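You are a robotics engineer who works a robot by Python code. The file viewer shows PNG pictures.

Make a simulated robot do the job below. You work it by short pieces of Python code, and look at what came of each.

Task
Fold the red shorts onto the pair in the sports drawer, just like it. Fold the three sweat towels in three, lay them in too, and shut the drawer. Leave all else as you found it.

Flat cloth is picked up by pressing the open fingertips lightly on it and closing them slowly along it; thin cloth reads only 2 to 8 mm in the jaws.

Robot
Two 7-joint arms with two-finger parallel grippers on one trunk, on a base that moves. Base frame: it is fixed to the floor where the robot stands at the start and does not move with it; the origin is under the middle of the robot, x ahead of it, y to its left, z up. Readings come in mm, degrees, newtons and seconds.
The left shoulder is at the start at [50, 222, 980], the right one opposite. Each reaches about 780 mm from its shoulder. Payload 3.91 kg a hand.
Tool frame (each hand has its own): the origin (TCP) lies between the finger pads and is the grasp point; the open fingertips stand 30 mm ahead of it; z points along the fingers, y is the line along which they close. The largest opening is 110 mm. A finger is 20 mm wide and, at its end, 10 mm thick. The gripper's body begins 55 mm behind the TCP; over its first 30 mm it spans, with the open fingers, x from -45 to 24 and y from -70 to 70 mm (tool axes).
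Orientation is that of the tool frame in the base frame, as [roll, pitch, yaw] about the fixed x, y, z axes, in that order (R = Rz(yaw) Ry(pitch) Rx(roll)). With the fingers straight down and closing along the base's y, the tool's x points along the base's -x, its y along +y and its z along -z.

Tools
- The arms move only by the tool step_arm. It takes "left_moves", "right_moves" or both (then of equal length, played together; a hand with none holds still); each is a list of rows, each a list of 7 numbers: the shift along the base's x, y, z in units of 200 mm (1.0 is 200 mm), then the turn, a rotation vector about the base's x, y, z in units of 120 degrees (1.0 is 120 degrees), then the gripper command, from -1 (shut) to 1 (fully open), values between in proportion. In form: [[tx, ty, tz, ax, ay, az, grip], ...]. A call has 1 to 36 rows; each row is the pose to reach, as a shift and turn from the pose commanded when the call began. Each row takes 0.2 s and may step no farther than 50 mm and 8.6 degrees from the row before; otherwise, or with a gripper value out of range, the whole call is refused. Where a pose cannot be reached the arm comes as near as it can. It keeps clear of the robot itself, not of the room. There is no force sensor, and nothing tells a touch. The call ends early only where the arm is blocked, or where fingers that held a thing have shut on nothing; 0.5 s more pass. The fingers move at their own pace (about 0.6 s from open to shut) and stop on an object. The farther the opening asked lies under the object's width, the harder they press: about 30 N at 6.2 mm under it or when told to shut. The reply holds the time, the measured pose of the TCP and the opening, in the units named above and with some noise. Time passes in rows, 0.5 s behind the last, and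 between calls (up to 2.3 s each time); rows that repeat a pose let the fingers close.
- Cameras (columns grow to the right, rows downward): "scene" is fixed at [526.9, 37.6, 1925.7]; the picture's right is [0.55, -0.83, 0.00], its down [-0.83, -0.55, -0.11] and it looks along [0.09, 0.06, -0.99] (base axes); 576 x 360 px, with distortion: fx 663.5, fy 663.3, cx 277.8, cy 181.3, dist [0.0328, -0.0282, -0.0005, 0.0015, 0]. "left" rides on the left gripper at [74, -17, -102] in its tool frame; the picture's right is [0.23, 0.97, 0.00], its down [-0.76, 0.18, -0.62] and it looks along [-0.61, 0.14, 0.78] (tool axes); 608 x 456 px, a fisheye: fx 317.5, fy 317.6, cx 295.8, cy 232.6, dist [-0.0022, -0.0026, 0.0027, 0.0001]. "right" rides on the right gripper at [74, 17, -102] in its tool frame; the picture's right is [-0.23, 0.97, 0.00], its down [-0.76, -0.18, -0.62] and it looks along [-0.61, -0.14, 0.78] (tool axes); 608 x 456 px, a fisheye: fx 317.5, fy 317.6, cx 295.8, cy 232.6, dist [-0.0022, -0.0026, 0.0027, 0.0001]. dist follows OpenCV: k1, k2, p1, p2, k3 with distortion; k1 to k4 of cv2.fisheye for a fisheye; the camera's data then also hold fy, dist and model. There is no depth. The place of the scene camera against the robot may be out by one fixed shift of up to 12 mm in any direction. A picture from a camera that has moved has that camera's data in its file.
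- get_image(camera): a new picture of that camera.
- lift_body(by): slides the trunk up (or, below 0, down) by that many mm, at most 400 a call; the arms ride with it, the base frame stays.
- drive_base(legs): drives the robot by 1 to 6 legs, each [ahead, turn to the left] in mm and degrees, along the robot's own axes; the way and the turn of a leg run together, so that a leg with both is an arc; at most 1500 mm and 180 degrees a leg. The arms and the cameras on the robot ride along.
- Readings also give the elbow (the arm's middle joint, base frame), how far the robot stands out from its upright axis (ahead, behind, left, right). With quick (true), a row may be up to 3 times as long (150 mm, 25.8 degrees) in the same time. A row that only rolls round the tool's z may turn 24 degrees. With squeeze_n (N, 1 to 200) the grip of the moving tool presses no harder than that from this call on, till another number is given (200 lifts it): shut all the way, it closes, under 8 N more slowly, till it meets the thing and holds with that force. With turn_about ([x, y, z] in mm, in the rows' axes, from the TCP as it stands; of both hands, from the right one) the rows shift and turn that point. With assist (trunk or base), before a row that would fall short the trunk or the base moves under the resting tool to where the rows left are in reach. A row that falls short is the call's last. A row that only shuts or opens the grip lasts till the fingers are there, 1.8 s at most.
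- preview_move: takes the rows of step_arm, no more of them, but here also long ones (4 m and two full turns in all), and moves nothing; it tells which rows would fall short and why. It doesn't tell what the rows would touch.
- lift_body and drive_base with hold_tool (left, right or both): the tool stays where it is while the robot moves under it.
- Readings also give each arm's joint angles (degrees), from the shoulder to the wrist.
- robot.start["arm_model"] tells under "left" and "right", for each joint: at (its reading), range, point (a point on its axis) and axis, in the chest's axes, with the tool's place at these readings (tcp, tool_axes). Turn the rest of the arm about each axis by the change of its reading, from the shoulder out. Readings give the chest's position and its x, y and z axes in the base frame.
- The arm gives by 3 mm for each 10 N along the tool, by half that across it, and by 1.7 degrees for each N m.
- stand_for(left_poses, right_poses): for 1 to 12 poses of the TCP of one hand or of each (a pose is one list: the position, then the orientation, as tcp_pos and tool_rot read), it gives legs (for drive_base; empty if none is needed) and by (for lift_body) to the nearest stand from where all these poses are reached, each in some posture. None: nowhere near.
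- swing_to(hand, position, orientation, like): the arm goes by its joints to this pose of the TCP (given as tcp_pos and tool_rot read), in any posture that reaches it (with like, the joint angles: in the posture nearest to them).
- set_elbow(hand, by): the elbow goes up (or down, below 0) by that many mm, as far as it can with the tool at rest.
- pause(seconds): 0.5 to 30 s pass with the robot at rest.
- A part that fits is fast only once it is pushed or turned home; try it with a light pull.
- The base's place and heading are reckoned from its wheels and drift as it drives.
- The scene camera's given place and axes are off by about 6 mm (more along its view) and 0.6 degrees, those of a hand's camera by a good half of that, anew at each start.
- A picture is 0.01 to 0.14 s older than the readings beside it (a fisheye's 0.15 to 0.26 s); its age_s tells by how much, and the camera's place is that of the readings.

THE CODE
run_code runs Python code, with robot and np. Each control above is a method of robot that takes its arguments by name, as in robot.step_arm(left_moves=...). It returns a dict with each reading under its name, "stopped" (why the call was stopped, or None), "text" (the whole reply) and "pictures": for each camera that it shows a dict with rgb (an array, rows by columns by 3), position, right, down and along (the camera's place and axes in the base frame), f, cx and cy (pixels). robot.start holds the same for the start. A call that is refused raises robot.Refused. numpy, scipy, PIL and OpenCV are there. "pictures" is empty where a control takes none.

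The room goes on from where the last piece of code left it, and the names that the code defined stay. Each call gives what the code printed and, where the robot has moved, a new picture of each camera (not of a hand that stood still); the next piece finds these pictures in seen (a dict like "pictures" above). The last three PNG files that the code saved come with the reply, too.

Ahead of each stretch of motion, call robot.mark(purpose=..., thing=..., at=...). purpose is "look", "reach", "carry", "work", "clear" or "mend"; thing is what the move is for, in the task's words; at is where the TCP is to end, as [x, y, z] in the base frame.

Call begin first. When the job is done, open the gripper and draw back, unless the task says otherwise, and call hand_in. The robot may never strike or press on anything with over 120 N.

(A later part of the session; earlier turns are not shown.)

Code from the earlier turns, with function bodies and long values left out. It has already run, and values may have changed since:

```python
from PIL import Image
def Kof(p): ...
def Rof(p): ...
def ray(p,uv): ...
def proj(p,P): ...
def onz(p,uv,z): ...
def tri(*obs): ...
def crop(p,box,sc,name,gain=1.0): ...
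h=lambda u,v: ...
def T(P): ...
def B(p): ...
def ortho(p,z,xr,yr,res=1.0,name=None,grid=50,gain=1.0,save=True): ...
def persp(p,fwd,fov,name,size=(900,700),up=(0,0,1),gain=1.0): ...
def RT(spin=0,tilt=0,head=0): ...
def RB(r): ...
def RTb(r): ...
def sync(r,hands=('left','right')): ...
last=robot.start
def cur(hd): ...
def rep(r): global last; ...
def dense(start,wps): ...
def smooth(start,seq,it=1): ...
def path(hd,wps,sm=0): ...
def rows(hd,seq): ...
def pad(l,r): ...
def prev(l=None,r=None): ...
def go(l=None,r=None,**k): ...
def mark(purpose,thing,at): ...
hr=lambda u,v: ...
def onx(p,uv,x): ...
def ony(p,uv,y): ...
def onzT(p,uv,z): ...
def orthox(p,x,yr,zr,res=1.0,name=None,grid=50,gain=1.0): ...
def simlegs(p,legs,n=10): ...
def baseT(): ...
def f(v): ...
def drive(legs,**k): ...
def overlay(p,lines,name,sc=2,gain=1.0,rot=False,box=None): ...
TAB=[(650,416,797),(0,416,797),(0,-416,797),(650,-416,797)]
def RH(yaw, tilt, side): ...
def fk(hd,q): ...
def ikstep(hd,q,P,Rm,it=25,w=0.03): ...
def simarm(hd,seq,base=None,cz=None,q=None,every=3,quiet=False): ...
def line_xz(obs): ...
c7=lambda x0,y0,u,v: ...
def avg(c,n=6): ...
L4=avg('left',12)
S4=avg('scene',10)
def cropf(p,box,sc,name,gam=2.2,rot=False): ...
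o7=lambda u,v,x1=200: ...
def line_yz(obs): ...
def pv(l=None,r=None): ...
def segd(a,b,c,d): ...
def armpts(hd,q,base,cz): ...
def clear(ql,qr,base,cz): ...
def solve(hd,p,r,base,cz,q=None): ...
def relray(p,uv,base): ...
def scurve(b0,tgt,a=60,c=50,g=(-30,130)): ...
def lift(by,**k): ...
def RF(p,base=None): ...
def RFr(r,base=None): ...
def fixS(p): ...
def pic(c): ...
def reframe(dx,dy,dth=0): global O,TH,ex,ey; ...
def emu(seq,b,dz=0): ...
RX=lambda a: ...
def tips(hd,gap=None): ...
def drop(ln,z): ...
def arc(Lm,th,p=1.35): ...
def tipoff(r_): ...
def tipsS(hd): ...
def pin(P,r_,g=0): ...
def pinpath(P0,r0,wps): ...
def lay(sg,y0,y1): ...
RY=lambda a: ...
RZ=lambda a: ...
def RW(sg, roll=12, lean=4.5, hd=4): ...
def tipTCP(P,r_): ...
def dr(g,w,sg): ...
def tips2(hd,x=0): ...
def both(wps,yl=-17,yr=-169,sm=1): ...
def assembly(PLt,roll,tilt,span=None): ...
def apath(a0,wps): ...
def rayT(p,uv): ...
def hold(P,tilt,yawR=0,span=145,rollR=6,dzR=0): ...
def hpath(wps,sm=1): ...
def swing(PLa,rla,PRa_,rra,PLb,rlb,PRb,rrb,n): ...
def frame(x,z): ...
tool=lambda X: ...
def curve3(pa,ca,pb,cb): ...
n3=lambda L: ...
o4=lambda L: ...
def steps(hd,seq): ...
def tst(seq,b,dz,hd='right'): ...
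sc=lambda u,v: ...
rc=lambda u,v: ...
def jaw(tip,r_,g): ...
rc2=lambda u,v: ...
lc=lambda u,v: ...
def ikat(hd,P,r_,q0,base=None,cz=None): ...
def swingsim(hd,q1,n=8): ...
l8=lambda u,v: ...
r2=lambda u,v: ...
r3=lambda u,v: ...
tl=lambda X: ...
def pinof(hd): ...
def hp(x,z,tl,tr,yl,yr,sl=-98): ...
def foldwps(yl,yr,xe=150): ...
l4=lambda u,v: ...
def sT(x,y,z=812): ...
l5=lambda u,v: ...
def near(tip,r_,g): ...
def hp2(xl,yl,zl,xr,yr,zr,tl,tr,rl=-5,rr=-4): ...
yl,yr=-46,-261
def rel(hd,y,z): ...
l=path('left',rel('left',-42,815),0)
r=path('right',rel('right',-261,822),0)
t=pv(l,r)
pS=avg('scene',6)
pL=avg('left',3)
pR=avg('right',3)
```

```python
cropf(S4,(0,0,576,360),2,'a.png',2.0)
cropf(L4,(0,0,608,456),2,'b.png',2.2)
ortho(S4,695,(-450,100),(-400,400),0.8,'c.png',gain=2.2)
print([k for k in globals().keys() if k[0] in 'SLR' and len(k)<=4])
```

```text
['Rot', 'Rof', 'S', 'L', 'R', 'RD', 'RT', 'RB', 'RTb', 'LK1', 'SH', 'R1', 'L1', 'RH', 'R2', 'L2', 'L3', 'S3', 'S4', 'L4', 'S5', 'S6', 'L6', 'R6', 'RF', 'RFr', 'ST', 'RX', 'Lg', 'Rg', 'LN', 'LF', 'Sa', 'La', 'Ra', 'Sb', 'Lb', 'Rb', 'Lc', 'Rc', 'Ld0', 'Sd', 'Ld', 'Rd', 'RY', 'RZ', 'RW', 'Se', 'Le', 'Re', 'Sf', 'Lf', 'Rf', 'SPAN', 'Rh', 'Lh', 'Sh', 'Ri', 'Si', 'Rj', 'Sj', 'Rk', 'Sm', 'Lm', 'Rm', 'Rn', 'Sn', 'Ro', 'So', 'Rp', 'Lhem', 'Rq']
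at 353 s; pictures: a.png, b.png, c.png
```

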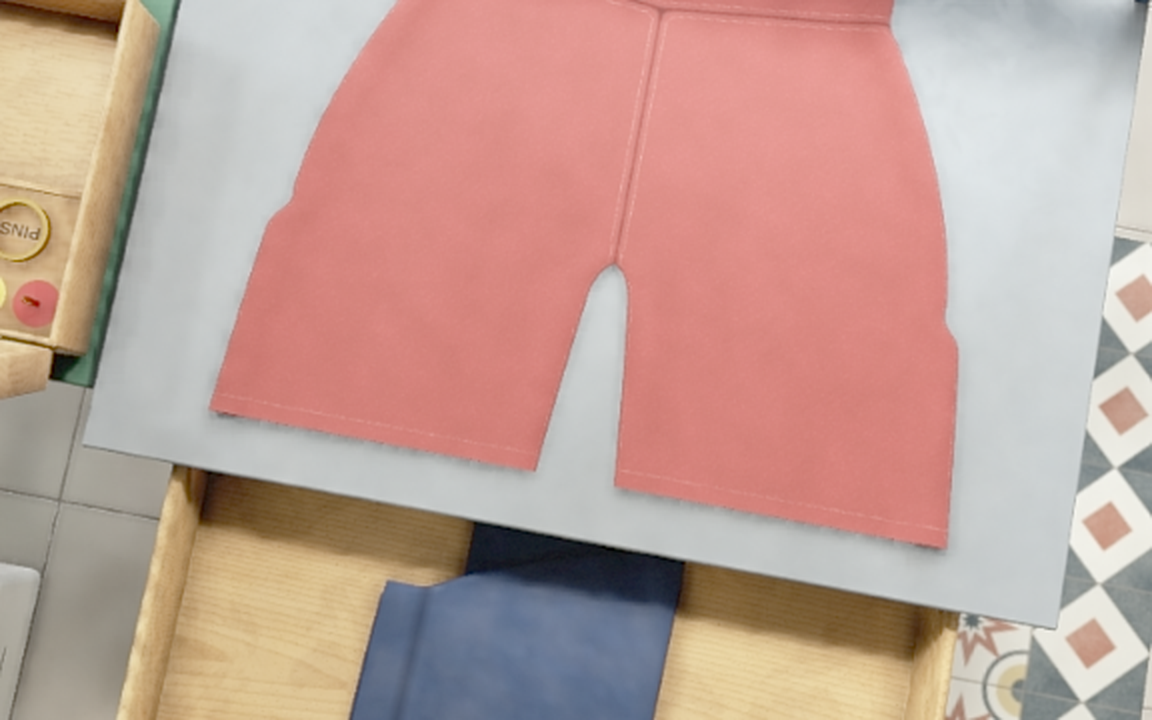

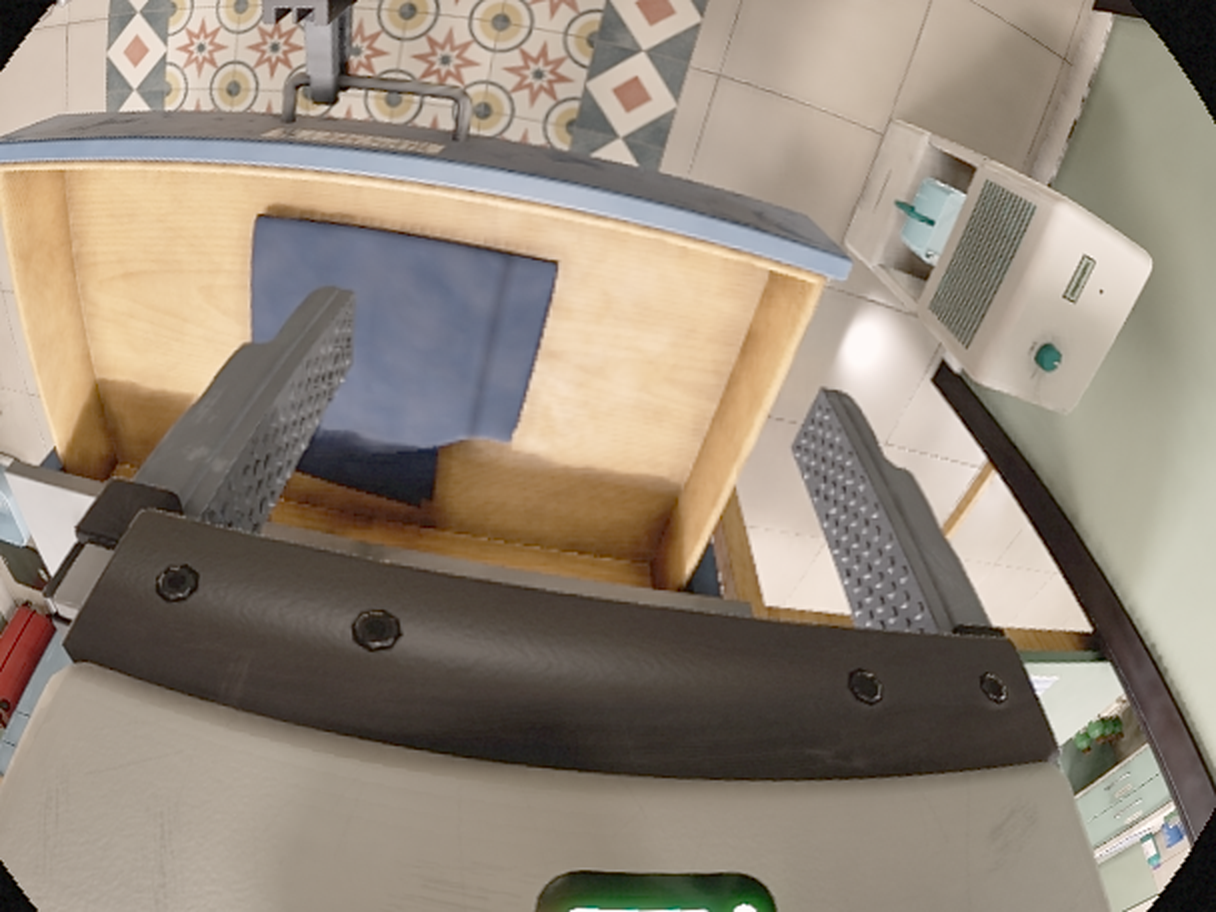

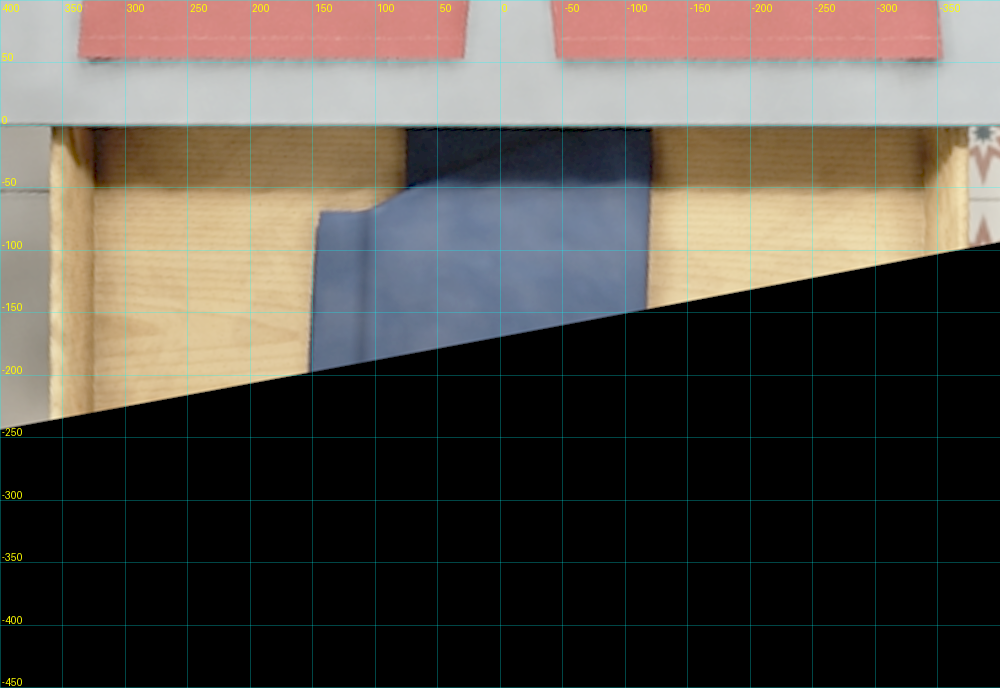

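```python
def RG(s,t,rho,yaw=0): return RZ(yaw)*RY(-t)*RX(rho)*RT(s,0,0)
def wr(hd,pose,base,cz):
    p,r,g=pose; w=p-190*r.as_matrix()[:,2]; w=RZ(-base[2]).apply(w-[base[0],base[1],cz]); s=np.array([50,222 if hd=='left' else -222,0]); return int(np.linalg.norm(w-s)),int(w[0]),int(w[1])
def hand(D,t,y,s): 
    r=RT(s,t,0); return (np.array([-26.5-D,y,702])-13*r.as_matrix()[:,2],r,0)
for base,cz in [((-660,-93,0),1080),((-660,-130,0),1080),((-660,-160,0),1080),((-660,-93,-6),1080),((-660,-160,6),1080),((-645,-130,0),1100)]:
    print(base,cz)
    print('  L handle',wr('left',hand(0,68,30,90),base,cz),'end',wr('left',hand(400,30,30,90),base,cz),'pinch',[wr('left',pin((6,-72,805),RG(90,t,ro)),base,cz)[0] for t,ro in((35,0),(35,15),(45,15),(45,25))],
      'td',wr('left',pin((-60,150,960),RG(90,-30,25,-90)),base,cz),'end',[wr('left',pin((-56,-105,705),RG(90,t,ro,-90)),base,cz)[0] for t,ro in((-25,20),(-25,30),(-25,40),(-15,30))])
    print('  R pinch',[wr('right',pin((6,-285,805),RG(-90,t,ro)),base,cz)[0] for t,ro in((25,0),(35,0),(35,15))],'td',[wr('right',pin((-273,150,960),RG(-90,t,0,-90)),base,cz) for t in(-25,-35,-45)],'end',wr('right',pin((-273,-105,705),RG(-90,-25,0,-90)),base,cz))
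```

```text
(-660, -93, 0) 1080
  L handle (507, 445, 123) end (239, 132, 123) pinch [540, 568, 549, 576] td (467, 508, 145) end [607, 582, 561, 562]
  R pinch [531, 502, 507] td [(508, 387, 151), (482, 387, 119), (460, 387, 90)] end (399, 387, -103)
(-660, -130, 0) 1080
  L handle (501, 445, 160) end (226, 132, 160) pinch [527, 552, 532, 558] td (463, 508, 182) end [589, 563, 542, 544]
  R pinch [534, 506, 507] td [(536, 387, 188), (509, 387, 156), (486, 387, 127)] end (412, 387, -66)
(-660, -160, 0) 1080
  L handle (498, 445, 190) end (220, 132, 190) pinch [519, 541, 521, 545] td (461, 508, 212) end [575, 549, 528, 532]
  R pinch [539, 511, 508] td [(559, 387, 218), (532, 387, 186), (508, 387, 157)] end (424, 387, -36)
(-660, -93, -6) 1080
  L handle (488, 429, 168) end (230, 118, 136) pinch [517, 545, 526, 554] td (444, 490, 197) end [586, 561, 541, 541]
  R pinch [554, 525, 530] td [(527, 369, 191), (502, 372, 158), (480, 375, 130)] end (420, 395, -62)
(-660, -160, 6) 1080
  L handle (517, 462, 142) end (230, 151, 175) pinch [542, 564, 543, 567] td (484, 528, 157) end [596, 570, 548, 553]
  R pinch [516, 487, 485] td [(541, 407, 177), (513, 404, 144), (488, 401, 115)] end (403, 381, -76)
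(-645, -130, 0) 1100
  L handle (502, 430, 160) end (240, 117, 160) pinch [518, 543, 525, 551] td (446, 493, 182) end [583, 559, 539, 540]
  R pinch [523, 496, 497] td [(524, 372, 188), (498, 372, 156), (475, 372, 127)] end (409, 372, -66)
at 353 s; pictures: none, as the robot has not moved
```

```python
bs=(-660,-135,0); cz=1100
dxy=np.array([bs[0]-baseT()[0],bs[1]-baseT()[1],cz-last['chest position'][2]])
stL=(cur('left')[0]+dxy,cur('left')[1],50); stR=(cur('right')[0]+dxy,cur('right')[1],50)
def handp(D,t,y,g,back=0):
    r=RT(-90,t,0); return (np.array([-26.5-D,y,702])-(13+back)*r.as_matrix()[:,2],r,g)
yh=35
s1=dense(stL,[(*handp(0,68,yh,44,60),None),(*handp(0,68,yh,32),3)])
s2=[handp(D,t,yh,0) for D,t in zip(np.linspace(0,394,13)[1:],np.interp(np.linspace(0,394,13)[1:],[0,130,394],[68,68,30]))]
s3=[handp(394,30,yh,24),handp(394,28,yh,24,25),(np.array([-440,yh,775.]),RT(-90,22,0),40),(np.array([-420,yh,815.]),RT(-90,20,0),50),(np.array([-380,yh,850.]),RT(-90,22,0),50)]
PLg=pin((6,-66,805),RG(-90,42,15)); PRg=pin((6,-290,805),RG(-90,35,8))
s4=dense(s3[-1],[(*PLg,None)])
qL,w,E=simarm('left',s1+s2+s3+s4,bs,cz,every=2); print(w)
qR,w,E=simarm('right',dense(stR,[(*PRg,None)]),bs,cz,every=2); print(w)
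print(pv(emu(s1+s2+s3+s4,bs,cz-last['chest position'][2])))
```

```text
0 [-191.  -41.  878.] [ 107.   28. -120.  112.   67.  -62.    2.] err 0 0 elb [-347.  210. 1170.]
2 [-158.  -16.  828.] [  92.   33. -118.  110.   36.  -64.   10.] err 0 0 elb [-350.  234. 1100.]
4 [-126.   10.  779.] [  75.   36. -113.  102.    8.  -62.   15.] err 0 0 elb [-368.  247. 1029.]
6 [-94.  35. 729.] [  59.   34. -106.   86.  -21.  -57.   26.] err 0 0 elb [-392.  239.  965.]
8 [-57.  35. 714.] [  56.   30. -100.   73.  -23.  -48.   24.] err 0 0 elb [-389.  217.  946.]
10 [-71.  35. 707.] [ 52.  31. -95.  75. -26. -49.  22.] err 0 0 elb [-403.  222.  934.]
12 [-137.   35.  707.] [ 45.  37. -93.  90. -30. -58.  20.] err 0 0 elb [-436.  252.  923.]
14 [-202.   35.  708.] [ 39.  43. -91. 104. -28. -64.  14.] err 0 0 elb [-466.  277.  920.]
16 [-267.   35.  710.] [ 34.  48. -89. 117. -21. -70.   7.] err 0 0 elb [-491.  296.  923.]
18 [-331.   35.  711.] [ 29.  52. -88. 127. -15. -76.   3.] err 0 0 elb [-514.  309.  925.]
20 [-395.   35.  713.] [ 23.  54. -88. 135. -10. -81.   0.] err 0 0 elb [-536.  316.  924.]
22 [-427.   35.  713.] [ 18.  55. -86. 139.  -9. -83.  -1.] err 0 0 elb [-551.  319.  922.]
24 [-440.   35.  775.] [ 37.  52. -92. 144.  14. -93.   2.] err 32 1 elb [-492.  310.  940.]
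26 [-380.   35.  850.] [ 76.  52. -99. 144.  49. -88.   5.] err 30 3 elb [-417.  309. 1050.]
28 [-298.   11.  844.] [ 78.  46. -99. 136.  45. -89.   4.] err 0 0 elb [-394.  286. 1050.]
30 [-216.  -13.  838.] [ 79.  36. -98. 118.  44. -86.  -0.] err 0 0 elb [-362.  245. 1048.]
32 [-134.  -37.  832.] [ 79.  25. -97.  97.  41. -82.  -6.] err 0 0 elb [-338.  196. 1042.]
34 [-52. -61. 827.] [ 77.  12. -96.  72.  38. -75. -14.] err 0 0 elb [-323.  132. 1032.]
35 [-11. -73. 824.] [ 76.   4. -95.  55.  36. -70. -19.] err 0 0 elb [-321.   87. 1026.]
50.4227239053432
0 [-167. -313.  887.] [ 108.   43. -120.  109. -106.   59.  -19.] err 0 0 elb [-388. -547. 1160.]
2 [ -88. -303.  857.] [  95.   37. -111.   91. -111.   52.  -27.] err 0 0 elb [-363. -523. 1113.]
4 [  -9. -294.  826.] [  84.   28. -105.   68. -111.   41.  -40.] err 0 0 elb [-340. -480. 1068.]
4.776320568617821e-13
left hand would fall short: row 25, 26, 27, 28 (row 25: joint 4 at its end (1 is at the shoulder); short by 38.0 mm and 6.0 degrees; another posture of the arm reaches the last pose; with assist the robot looks for a place from which the rows are in reach)
at 353 s; pictures: scene
```

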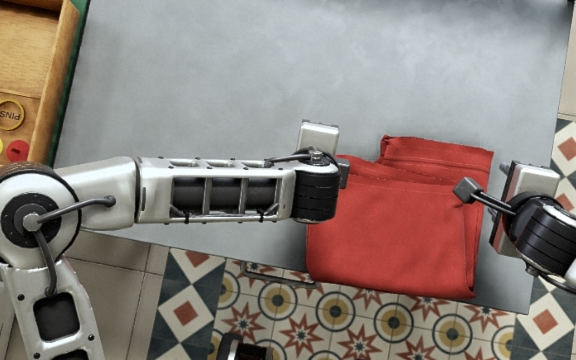

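```python
yh=5
s1=dense(stL,[(*handp(0,68,yh,44,60),None),(*handp(0,68,yh,32),3)])
s2=[handp(D,t,yh,0) for D,t in zip(np.linspace(0,394,13)[1:],np.interp(np.linspace(0,394,13)[1:],[0,130,394],[68,68,30]))]
s3=[handp(394,30,yh,24),handp(394,26,yh,24,24),(np.array([-440,yh-15,765.]),RT(-90,19,0),30),(np.array([-432,yh-45,795.]),RT(-90,12,0),40),(np.array([-405,yh-70,825.]),RT(-90,10,0),50),(np.array([-365,yh-75,845.]),RT(-90,12,0),50)]
s4=dense(s3[-1],[(*PLg,None)])
qL,w,E=simarm('left',s1+s2+s3+s4,bs,cz,every=2); print(w)
dz=cz-last['chest position'][2]
print(pv(emu(s1+s2+s3+s4,bs,dz)))
# lay-in
Dd=394; xl=350-Dd; xr=126-Dd
def pairP(c,yaw,z,tl,tr,rl,rr,span=224):
    d=RZ(yaw).apply([0,span/2,0]); c=np.array([c[0],c[1],z],float)
    return pin(c+d,RG(-90,tl,rl,yaw)),pin(c-d,RG(-90,tr,rr,yaw))
keys=[(pairP((6,-178),0,805,42,35,15,8),None),(pairP((0,-178),0,900,40,35,15,8),None),(pairP((-60,-165),0,1080,25,20,15,8),None),(pairP((-160,-60),-35,1080,10,5,18,8),None),
      (pairP((-170,80),-70,1050,-10,-20,22,10),None),(pairP(((xl+xr)/2-10,160),-90,970,-25,-35,25,12),None),(pairP(((xl+xr)/2,20),-90,850,-25,-30,28,14),None),(pairP(((xl+xr)/2,-100),-90,712,-25,-25,32,16),None)]
def seq2(st,keys):
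    l=[];r=[];a,b=st
    for (A_,B_),n in keys:
        if n is None: n=max(len(dense(a,[(*A_,None)])),len(dense(b,[(*B_,None)])))
        l+=dense(a,[(*A_,n)]); r+=dense(b,[(*B_,n)]); a,b=A_,B_
    return l,r
l,r=seq2((s4[-1],PRg),keys[1:])
simarm('left',l,bs,cz,qL,every=3); simarm('right',r,bs,cz,qR,every=3)
def thin(s,n): return [s[i] for i in np.linspace(0,len(s)-1,n).round().astype(int)]
print(len(l)); print(pv(emu([s1[-1],s2[-1],s3[-1],s4[-1]]+thin(l,30),bs,dz),emu([stR,stR,stR,PRg]+thin(r,30),bs,dz)))
```

```text
0 [-191.  -46.  878.] [ 107.   27. -120.  111.   67.  -62.    3.] err 0 0 elb [-346.  206. 1170.]
2 [-158.  -29.  828.] [  92.   30. -118.  110.   37.  -65.   11.] err 0 0 elb [-344.  222. 1100.]
4 [-126.  -12.  779.] [  76.   32. -114.  101.    9.  -64.   16.] err 0 0 elb [-358.  229. 1028.]
6 [-94.   5. 729.] [  60.   30. -107.   85.  -19.  -60.   25.] err 0 0 elb [-380.  218.  962.]
8 [-57.   5. 714.] [  56.   25. -101.   72.  -21.  -51.   24.] err 0 0 elb [-381.  196.  943.]
10 [-71.   5. 707.] [ 52.  27. -96.  74. -24. -52.  21.] err 0 0 elb [-394.  202.  930.]
12 [-137.    5.  707.] [ 45.  33. -94.  89. -29. -61.  18.] err 0 0 elb [-425.  232.  916.]
14 [-202.    5.  708.] [ 39.  38. -92. 103. -27. -68.  13.] err 0 0 elb [-455.  256.  909.]
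16 [-267.    5.  710.] [ 34.  43. -90. 115. -20. -74.   6.] err 0 0 elb [-480.  274.  908.]
18 [-331.    5.  711.] [ 28.  45. -88. 126. -15. -80.   1.] err 0 0 elb [-504.  285.  904.]
20 [-395.    5.  713.] [ 22.  47. -87. 134. -11. -86.  -1.] err 0 0 elb [-528.  291.  898.]
22 [-427.    5.  713.] [ 17.  47. -85. 137.  -9. -89.  -3.] err 0 0 elb [-544.  292.  893.]
24 [-440.  -10.  765.] [  32.   41.  -87.  142.   16. -102.    1.] err 15 1 elb [-483.  267.  898.]
26 [-405.  -65.  825.] [  50.   28.  -79.  138.   48. -111.    8.] err 0 0 elb [-398.  208.  928.]
28 [-326.  -70.  843.] [  66.   28.  -84.  128.   55. -101.    5.] err 0 0 elb [-361.  210.  992.]
30 [-247.  -71.  838.] [ 74.  26. -90. 114.  52. -94.  -0.] err 0 0 elb [-345.  200. 1022.]
32 [-168.  -72.  833.] [ 77.  21. -94.  99.  47. -87.  -6.] err 0 0 elb [-333.  177. 1034.]
34 [-90. -72. 828.] [ 77.  15. -95.  80.  41. -80. -12.] err 0 0 elb [-325.  143. 1033.]
36 [-11. -73. 824.] [ 75.   4. -94.  55.  35. -70. -19.] err 0 0 elb [-322.   88. 1024.]
17.48119211401215
left hand would fall short: row 24 (row 24: joint 4 at its end (1 is at the shoulder); short by 12.0 mm and 2.0 degrees; another posture of the arm reaches the last pose; with assist the robot looks for a place from which the rows are in reach)
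0 [-13. -73. 856.] [ 78.   5. -91.  58.  37. -74. -21.] err 0 0 elb [-318.   95. 1038.]
3 [-27. -70. 956.] [ 88.   8. -85.  65.  47. -86. -28.] err 0 0 elb [-313.  110. 1089.]
6 [ -60.  -62. 1066.] [102.   8. -83.  63.  65. -99. -36.] err 0 0 elb [-319.  110. 1162.]
9 [ -84.  -25. 1103.] [ 110.   16.  -88.   67.   79. -100.  -53.] err 0 0 elb [-335.  148. 1199.]
12 [-104.   28. 1104.] [113.  26. -92.  74.  88. -98. -77.] err 0 0 elb [-356.  199. 1209.]
15 [ -88.   69. 1089.] [ 114.   28.  -98.   72.   88.  -96. -102.] err 0 0 elb [-360.  210. 1208.]
18 [ -72.  111. 1074.] [ 113.   30. -101.   69.   84.  -94. -126.] err 0 0 elb [-363.  220. 1201.]
21 [ -67.  140. 1012.] [ 108.   36. -105.   80.   73.  -86. -137.] err 0 0 elb [-369.  247. 1174.]
24 [-61.  94. 943.] [ 100.   31. -106.   82.   64.  -82. -132.] err 0 0 elb [-348.  223. 1141.]
27 [-56.  10. 871.] [  90.   17. -106.   73.   57.  -80. -123.] err 0 0 elb [-320.  157. 1096.]
30 [-57. -61. 788.] [  78.    3. -105.   58.   48.  -76. -118.] err 0 0 elb [-319.   84. 1033.]
32 [ -58. -109.  732.] [  68.  -10. -103.   37.   41.  -70. -121.] err 0 0 elb [-343.   15.  989.]
0 [ -11. -294.  858.] [  87.   30. -102.   71. -110.   46.  -40.] err 0 0 elb [-343. -488. 1081.]
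3 [ -26. -291.  958.] [  95.   32.  -95.   76. -102.   60.  -44.] err 0 0 elb [-349. -500. 1122.]
6 [ -58. -283. 1068.] [106.  29. -90.  71. -88.  80. -49.] err 0 0 elb [-351. -485. 1176.]
9 [-133. -230. 1105.] [115.  25. -91.  79. -79.  89. -22.] err 0 0 elb [-357. -467. 1215.]
12 [-228. -153. 1106.] [121.  18. -93.  89. -68.  91.  16.] err 0 0 elb [-362. -431. 1248.]
15 [-252.  -61. 1090.] [119.   7. -93.  84. -63.  81.  40.] err 0 0 elb [-349. -376. 1243.]
18 [-276.   32. 1074.] [116.  -3. -92.  79. -64.  70.  64.] err 0 0 elb [-344. -321. 1230.]
21 [-282.  117. 1012.] [110. -14. -97.  77. -78.  52.  90.] err 0 0 elb [-342. -268. 1196.]
24 [-280.   90.  943.] [ 103.   -9. -103.   88.  -96.   46.  107.] err 0 0 elb [-326. -292. 1163.]
27 [-274.    7.  872.] [  94.    4. -107.  101. -113.   47.  112.] err 0 0 elb [-312. -361. 1114.]
30 [-275.  -63.  790.] [  80.   16. -108.  106. -129.   49.  109.] err 0 0 elb [-325. -421. 1042.]
32 [-275. -111.  735.] [  70.   24. -107.  106. -137.   49.  103.] err 0 0 elb [-349. -459.  997.]
33
every row is in reach
at 353 s; pictures: scene
```

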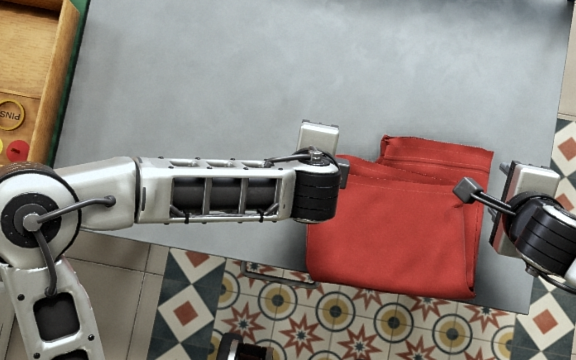

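```python
legs=[[-190,13],[-190,-13]]
print(simlegs(baseT(),legs)[-1], T([0,0,0]))
mark('reach','sports drawer handle',handp(0,68,5,32)[0])
o=drive(legs)
o=lift(1100-last['chest position'][2])
pS=avg('scene',4)
overlay(pS,tips2('right')+tips2('left')+TAB,'s.png',2,1.4)
```

```text
[-6.69052551e+02 -1.36107998e+02  1.64404510e-02] [-473.11574666  175.44067783    0.        ]
t 355.9 stopped None
  left T [-211.3  -51.8 1035. ] cmd [-211.3  -51.8 1035. ] gap 50.0 q [112.7, 24.8, -120.0, 109.9, 81.6, -62.2, -3.1] elb [-359.  198. 1330.]
  right T [-209.8 -317.4 1036.7] cmd [-209.8 -317.4 1036.7] gap 50.4 q [116.1, 44.3, -125.1, 116.7, -101.2, 60.6, -15.6] elb [-406. -553. 1320.]
  base T [-667. -138.] 0.6 chest z 1232.1 out [500.0, 290.0, 400.0, 490.0]
t 358.1 stopped None
  left T [-211.4  -51.9  903.8] cmd [-211.4  -51.9  903.8] gap 50.0 q [112.9, 24.9, -119.9, 109.9, 81.9, -62.3, -3.3] elb [-361.  197. 1198.]
  right T [-210.2 -317.4  905.4] cmd [-210.2 -317.4  905.4] gap 50.4 q [116.2, 44.4, -124.9, 116.8, -101.1, 60.8, -15.7] elb [-406. -553. 1188.]
  base T [-668. -138.] 0.6 chest z 1099.6 out [500.0, 290.0, 400.0, 490.0]
at 358 s; pictures: scene, right, left, s.png
```

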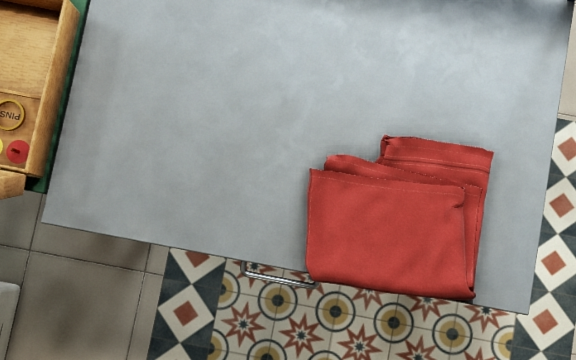

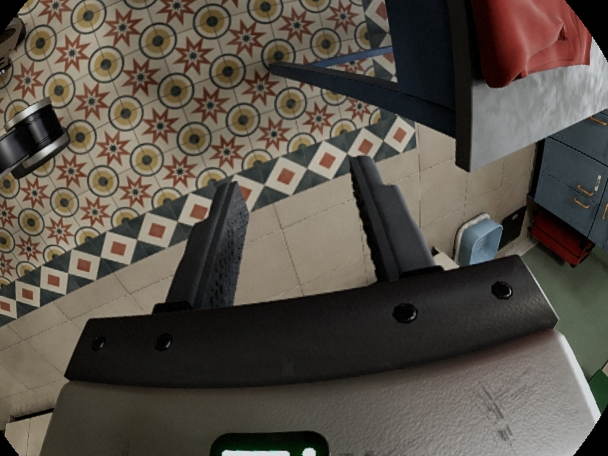

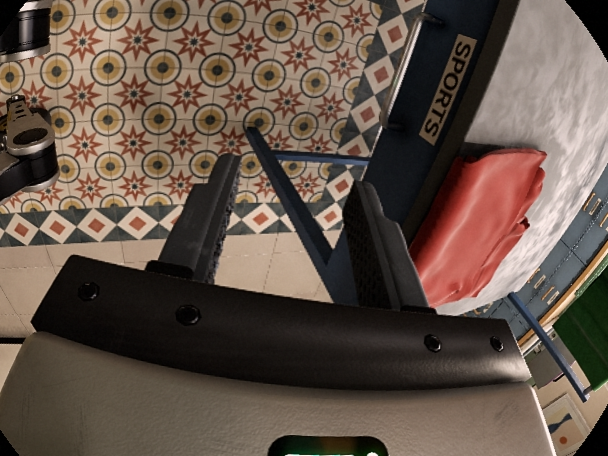

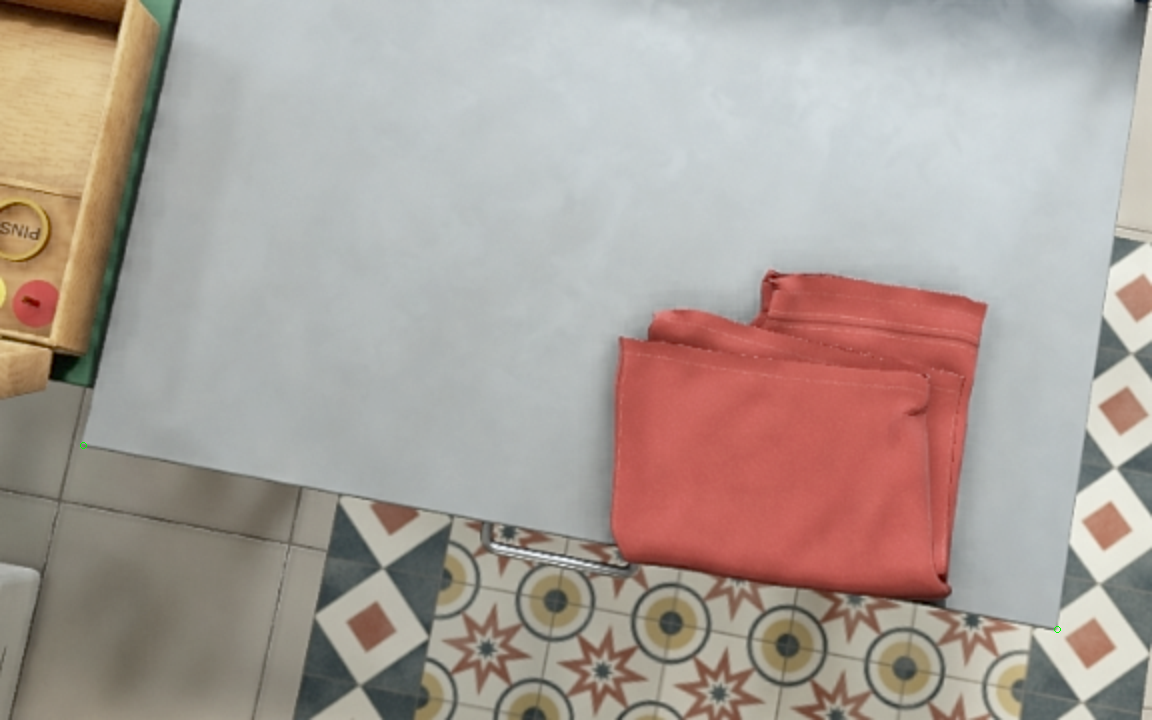

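```python
pL=avg('left',4); pR=avg('right',4)
LN_=[[(0,-415,800),(0,415,800)],[(0,-415,800),(650,-415,800)],[(0,-415,772),(0,415,772)],[(0,-415,772),(0,-415,800)],[(-26.5,-70,702),(-26.5,70,702)],[(-26.5,-70,702),(8,-70,702)],[(-26.5,70,702),(8,70,702)]]
overlay(pL,LN_,'a.png',4,1.8,box=(330,0,608,330))
overlay(pR,LN_,'b.png',4,1.8,box=(380,0,608,220))
ortho(pS,812,(-60,300),(-360,40),0.4,'o.png',gain=1.2)
```

```text
at 358 s; pictures: a.png, b.png, o.png
```

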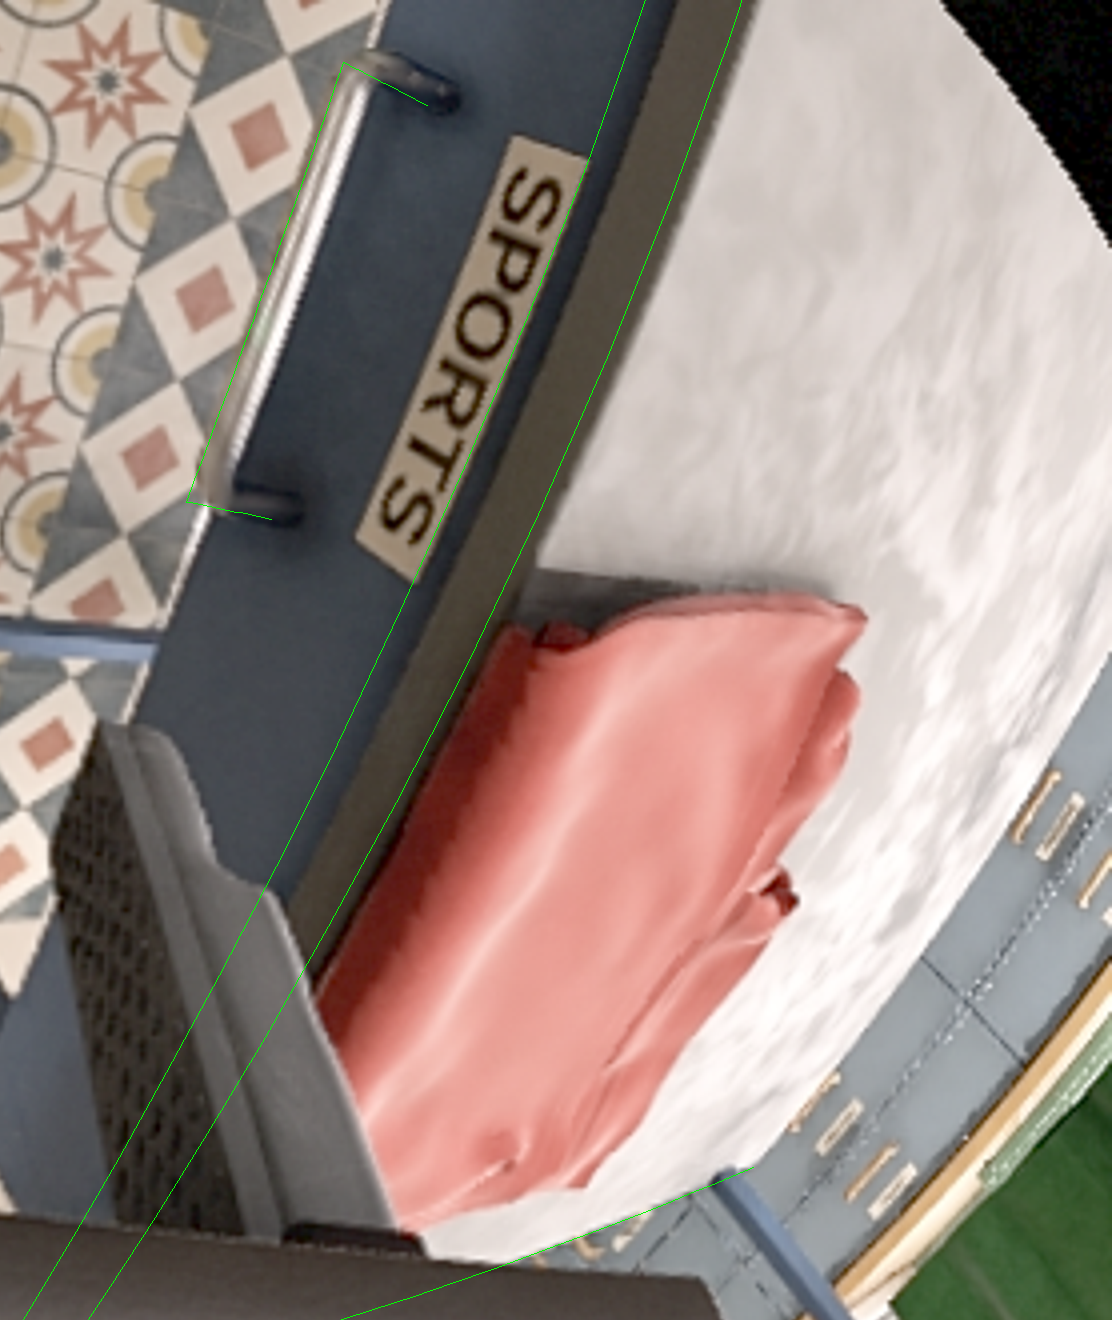

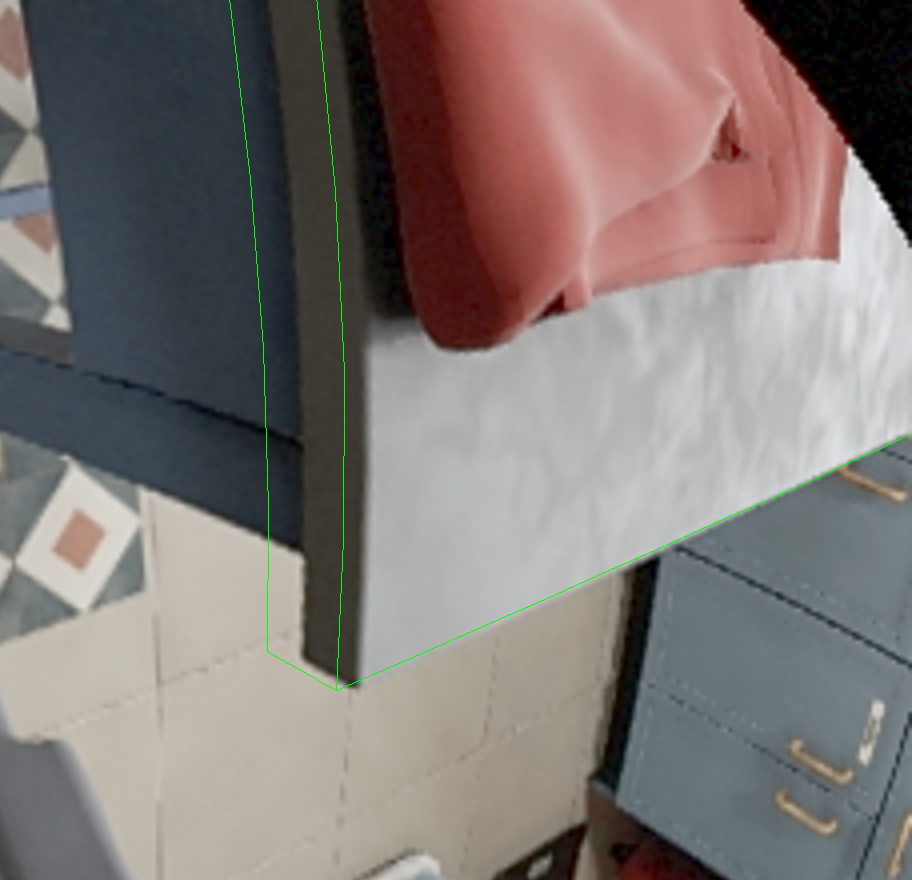

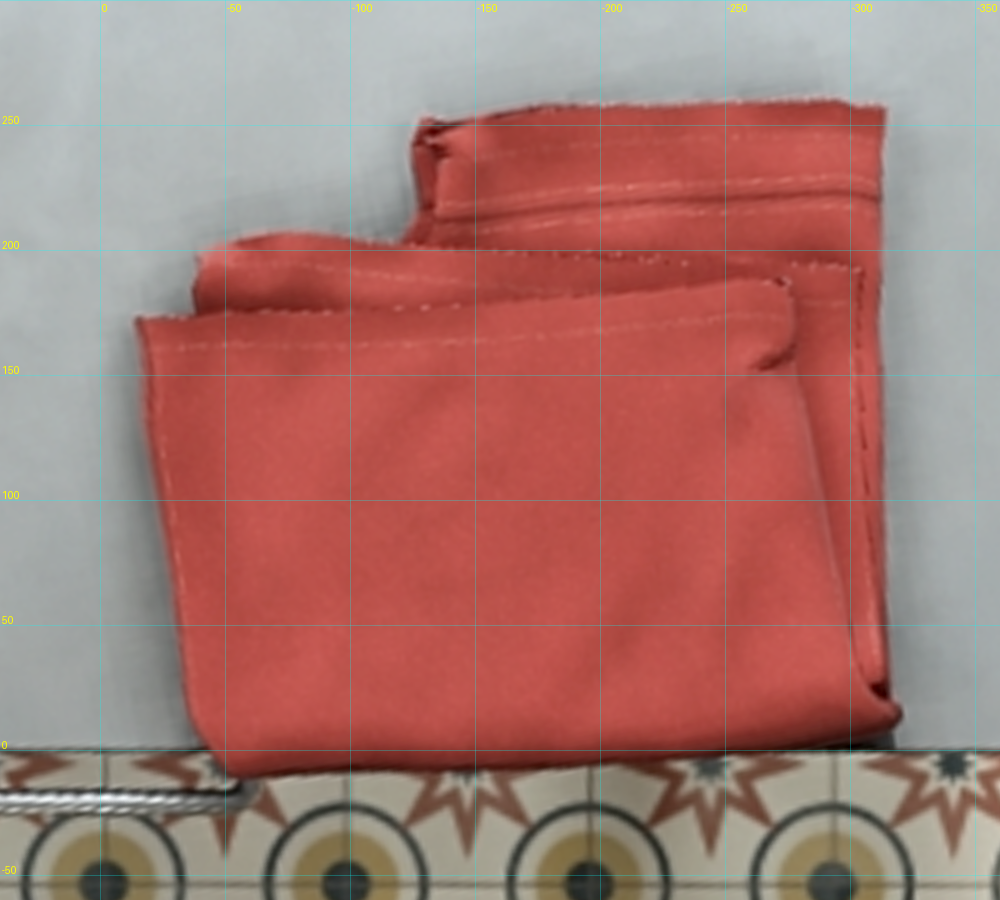

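```python
f=lambda u,v,ox,oy:((u/4+ox-.5),(v/4+oy-.5))
for u,v in [(752,10),(650,285),(540,550)]: print('L edge',onzT(pL,f(u,v,330,0),800).round(1))
for u,v in [(345,100),(285,290),(222,470)]: print('L bar',onzT(pL,f(u,v,330,0),702).round(1))
for u,v in [(367,350),(366,500),(358,685),(600,580),(880,450)]: print('R edge',onzT(pR,f(u,v,380,0),800).round(1))
```

```text
L edge [[  4.8 120.7 800. ]]
L edge [[  4.7  43.3 800. ]]
L edge [[  7.  -30.6 800. ]]
L bar [[-21.8  60.  702. ]]
L bar [[-1.93e+01  4.00e-01  7.02e+02]]
L bar [[-18.  -57.8 702. ]]
R edge [[   8.7 -323.5  800. ]]
R edge [[   8.4 -362.6  800. ]]
R edge [[   8.7 -416.1  800. ]]
R edge [[ 134.4 -417.   800. ]]
R edge [[ 415.9 -415.7  800. ]]
at 358 s; pictures: none, as the robot has not moved
```

```python
reframe(6.3,0.5,0.4); print(baseT())
yh=5
s1=path('left',[(*handp(0,68,yh,44,55),None),(*handp(0,68,yh,32),3)],1)
print(steps('left',s1),pv(s1),len(s1))
simarm('left',s1,every=2)
mark('reach','sports drawer handle',s1[-1][0])
o=go(s1)
```

```text
(np.float64(-674.8903163239879), np.float64(-133.77639100571625), np.float64(0.21644045096062214))
(np.float64(32.2), np.float64(6.8)) every row is in reach 10
0 [-200.  -43.  879.] [ 107.   27. -120.  110.   67.  -62.    2.] err 0 0 elb [-361.  207. 1169.]
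2 [-163.  -27.  828.] [  92.   30. -117.  107.   38.  -64.   10.] err 0 0 elb [-359.  221. 1099.]
4 [-126.  -11.  778.] [  76.   31. -113.   97.   10.  -62.   15.] err 0 0 elb [-371.  226. 1027.]
6 [-90.   3. 732.] [  62.   28. -106.   81.  -15.  -56.   23.] err 0 0 elb [-389.  211.  965.]
8 [-56.   5. 714.] [  57.   23. -100.   67.  -20.  -48.   23.] err 0 0 elb [-392.  186.  942.]
9 [-39.   5. 707.] [ 55.  20. -97.  59. -22. -43.  23.] err 0 0 elb [-391.  171.  935.]
t 360.6 stopped None
  left T [-38.8   4.5 706.5] cmd [-38.6   5.  706.9] gap 32.0 q [67.5, 15.5, -123.0, 59.7, -12.1, -47.1, 40.0] elb [-360.  154.  979.]
  right T [-218.6 -316.2  904.5] cmd [-218.7 -316.3  905.4] gap 50.4 q [116.0, 44.2, -125.1, 116.7, -101.2, 60.6, -15.6] elb [-416. -550. 1188.]
  base T [-675. -134.] 0.2 chest z 1100.1 out [670.0, 290.0, 360.0, 490.0]
at 361 s; pictures: scene, left
```

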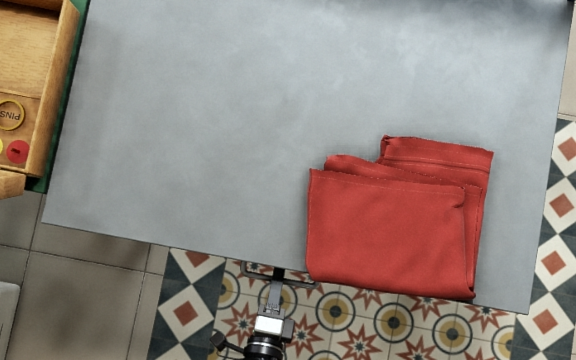

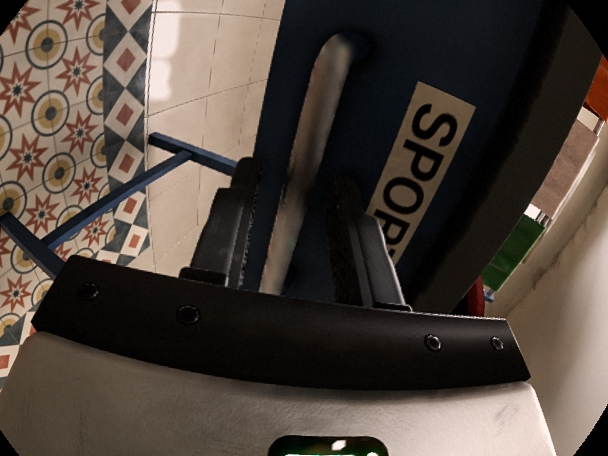

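```python
Ds=[0,0,6,22,50,88,130,172,214,256,296,330,354,367,374]
tl=lambda D:np.interp(D,[0,150,400],[68,68,33])
s2=[handp(D,tl(D),yh,0) for D in Ds]; s2[0]=handp(0,68,yh,12)
print(steps('left',s2),pv(s2))
mark('work','sports drawer',s2[-1][0])
o=go(s2)
print(T(o['left_tcp_pos'])-s2[-1][0])
```

```text
(np.float64(42.0), np.float64(5.9)) every row is in reach
t 364.2 stopped None
  left T [-401.3    4.1  713.7] cmd [-408.3    5.   712.4] gap 11.9 q [56.2, 38.6, -124.5, 132.4, -5.0, -90.3, 26.6] elb [-430.  263.  956.]
  right T [-218.2 -316.5  903.8] cmd [-218.7 -316.3  905.4] gap 50.4 q [116.0, 44.2, -125.1, 116.7, -101.3, 60.6, -15.6] elb [-416. -550. 1188.]
  base T [-675. -134.] 0.2 chest z 1100.4 out [500.0, 290.0, 460.0, 490.0]
[ 6.94482753 -0.93361839  1.26878653]
at 364 s; pictures: scene, left
```

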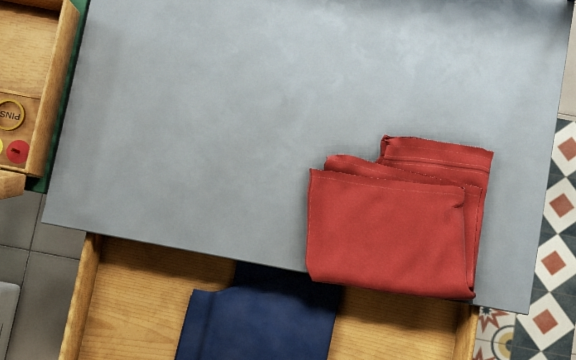

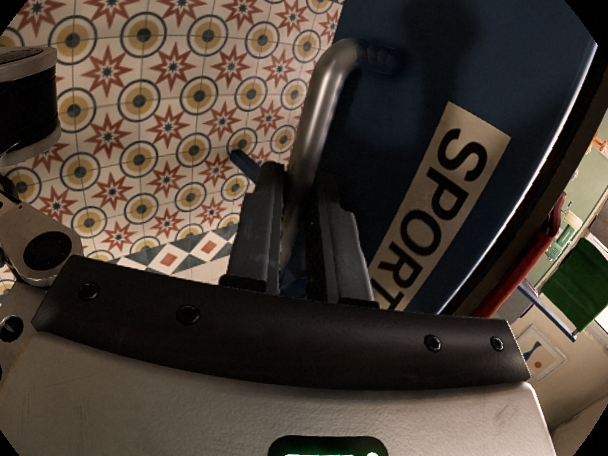

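```python
pS=avg('scene',5); pL=avg('left',3); pR=avg('right',3)
a=ortho(pS,695,(-200,30),(-400,400),0.8,None,gain=2.0); b=ortho(fixS(S4),695,(-200,30),(-400,400),0.8,None,gain=2.0)
Image.fromarray(np.vstack([a,b])).save('a.png')
Dq=367
overlay(pL,[[(-26.5-Dq,-70,702),(-26.5-Dq,70,702)],[(-26.5-Dq,70,702),(13-Dq,70,702)],[(13-Dq,-300,767),(13-Dq,300,767)]],'b.png',2,1.8)
cropf(pR,(0,0,608,456),2,'c.png',1.6)
```

```text
at 364 s; pictures: a.png, b.png, c.png
```

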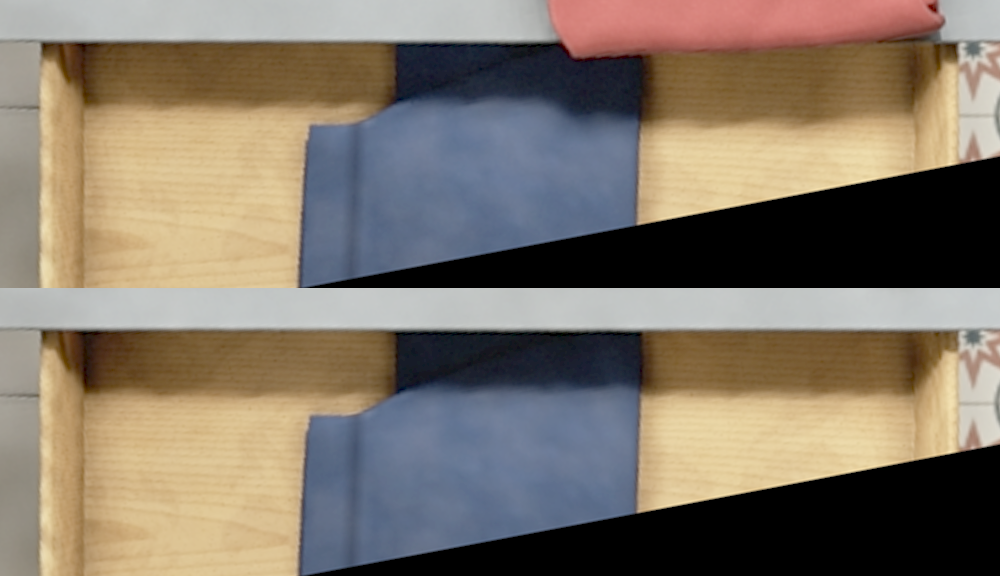

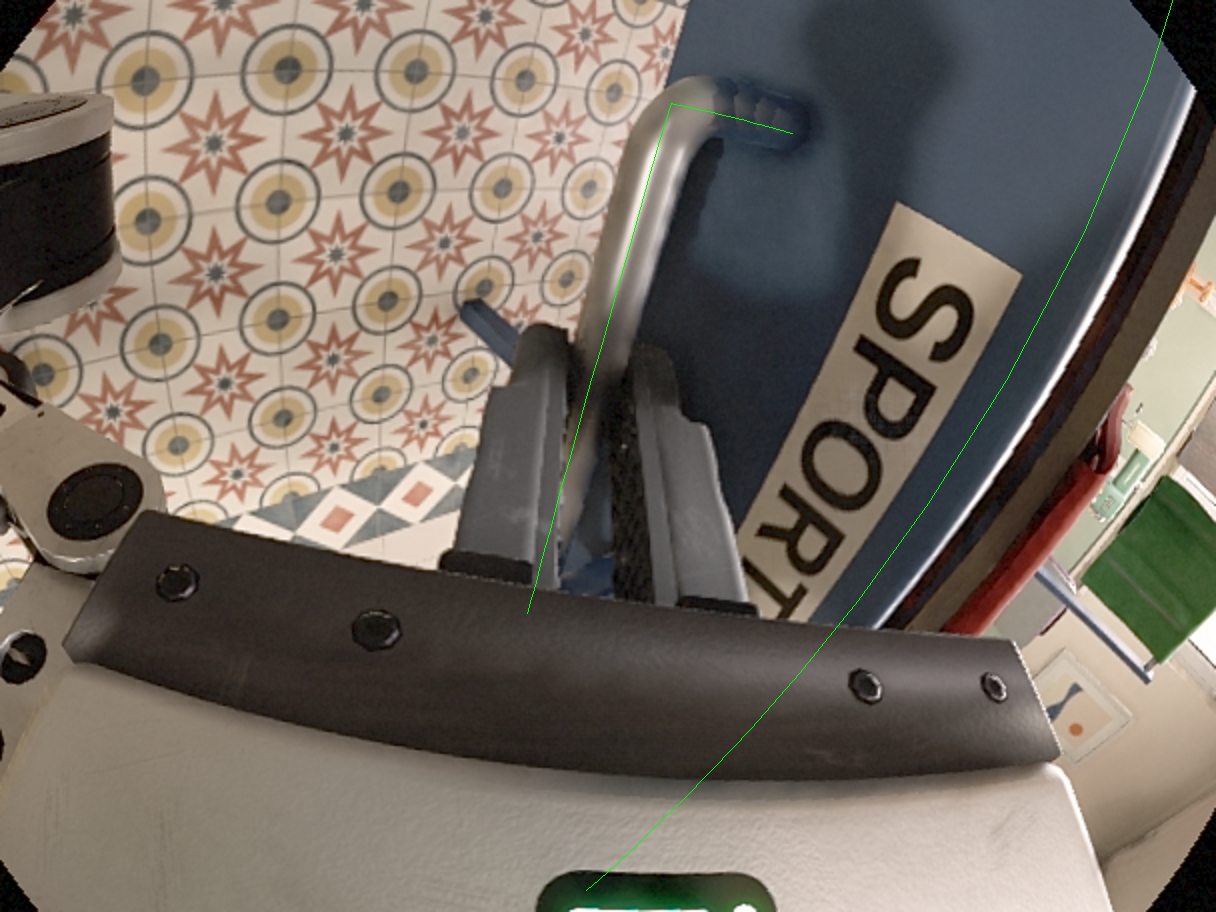

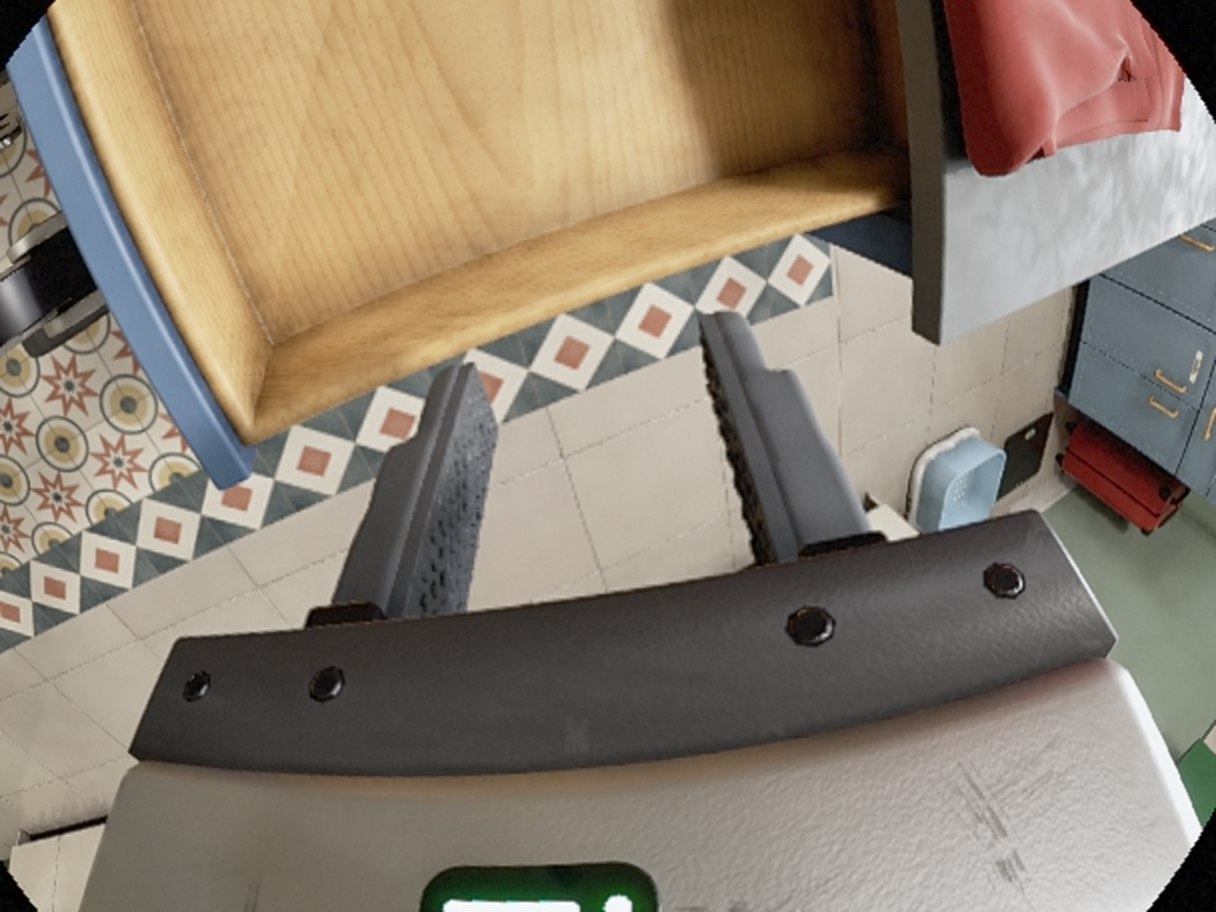

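```python
s2=[handp(D,tl(374),yh,0) for D in (378,381)]
mark('work','sports drawer',s2[-1][0])
o=go(s2)
print(T(o['left_tcp_pos'])-s2[-1][0])
pS=avg('scene',5)
a=ortho(pS,695,(-200,30),(-400,400),0.8,None,gain=2.0)
Image.fromarray(np.vstack([a,b])).save('a.png')
```

```text
t 365.1 stopped None
  left T [-408.7    4.   713.7] cmd [-415.3    5.   712.4] gap 11.5 q [55.3, 38.4, -124.9, 133.0, -6.0, -91.5, 26.9] elb [-431.  262.  952.]
  right T [-218.3 -316.4  903.9] cmd [-218.7 -316.3  905.4] gap 50.4 q [116.0, 44.2, -125.1, 116.7, -101.3, 60.6, -15.6] elb [-416. -550. 1188.]
  base T [-675. -134.] 0.2 chest z 1100.3 out [500.0, 290.0, 460.0, 490.0]
[ 6.51266782 -0.9884092   1.26878653]
at 365 s; pictures: scene, left, a.png
```

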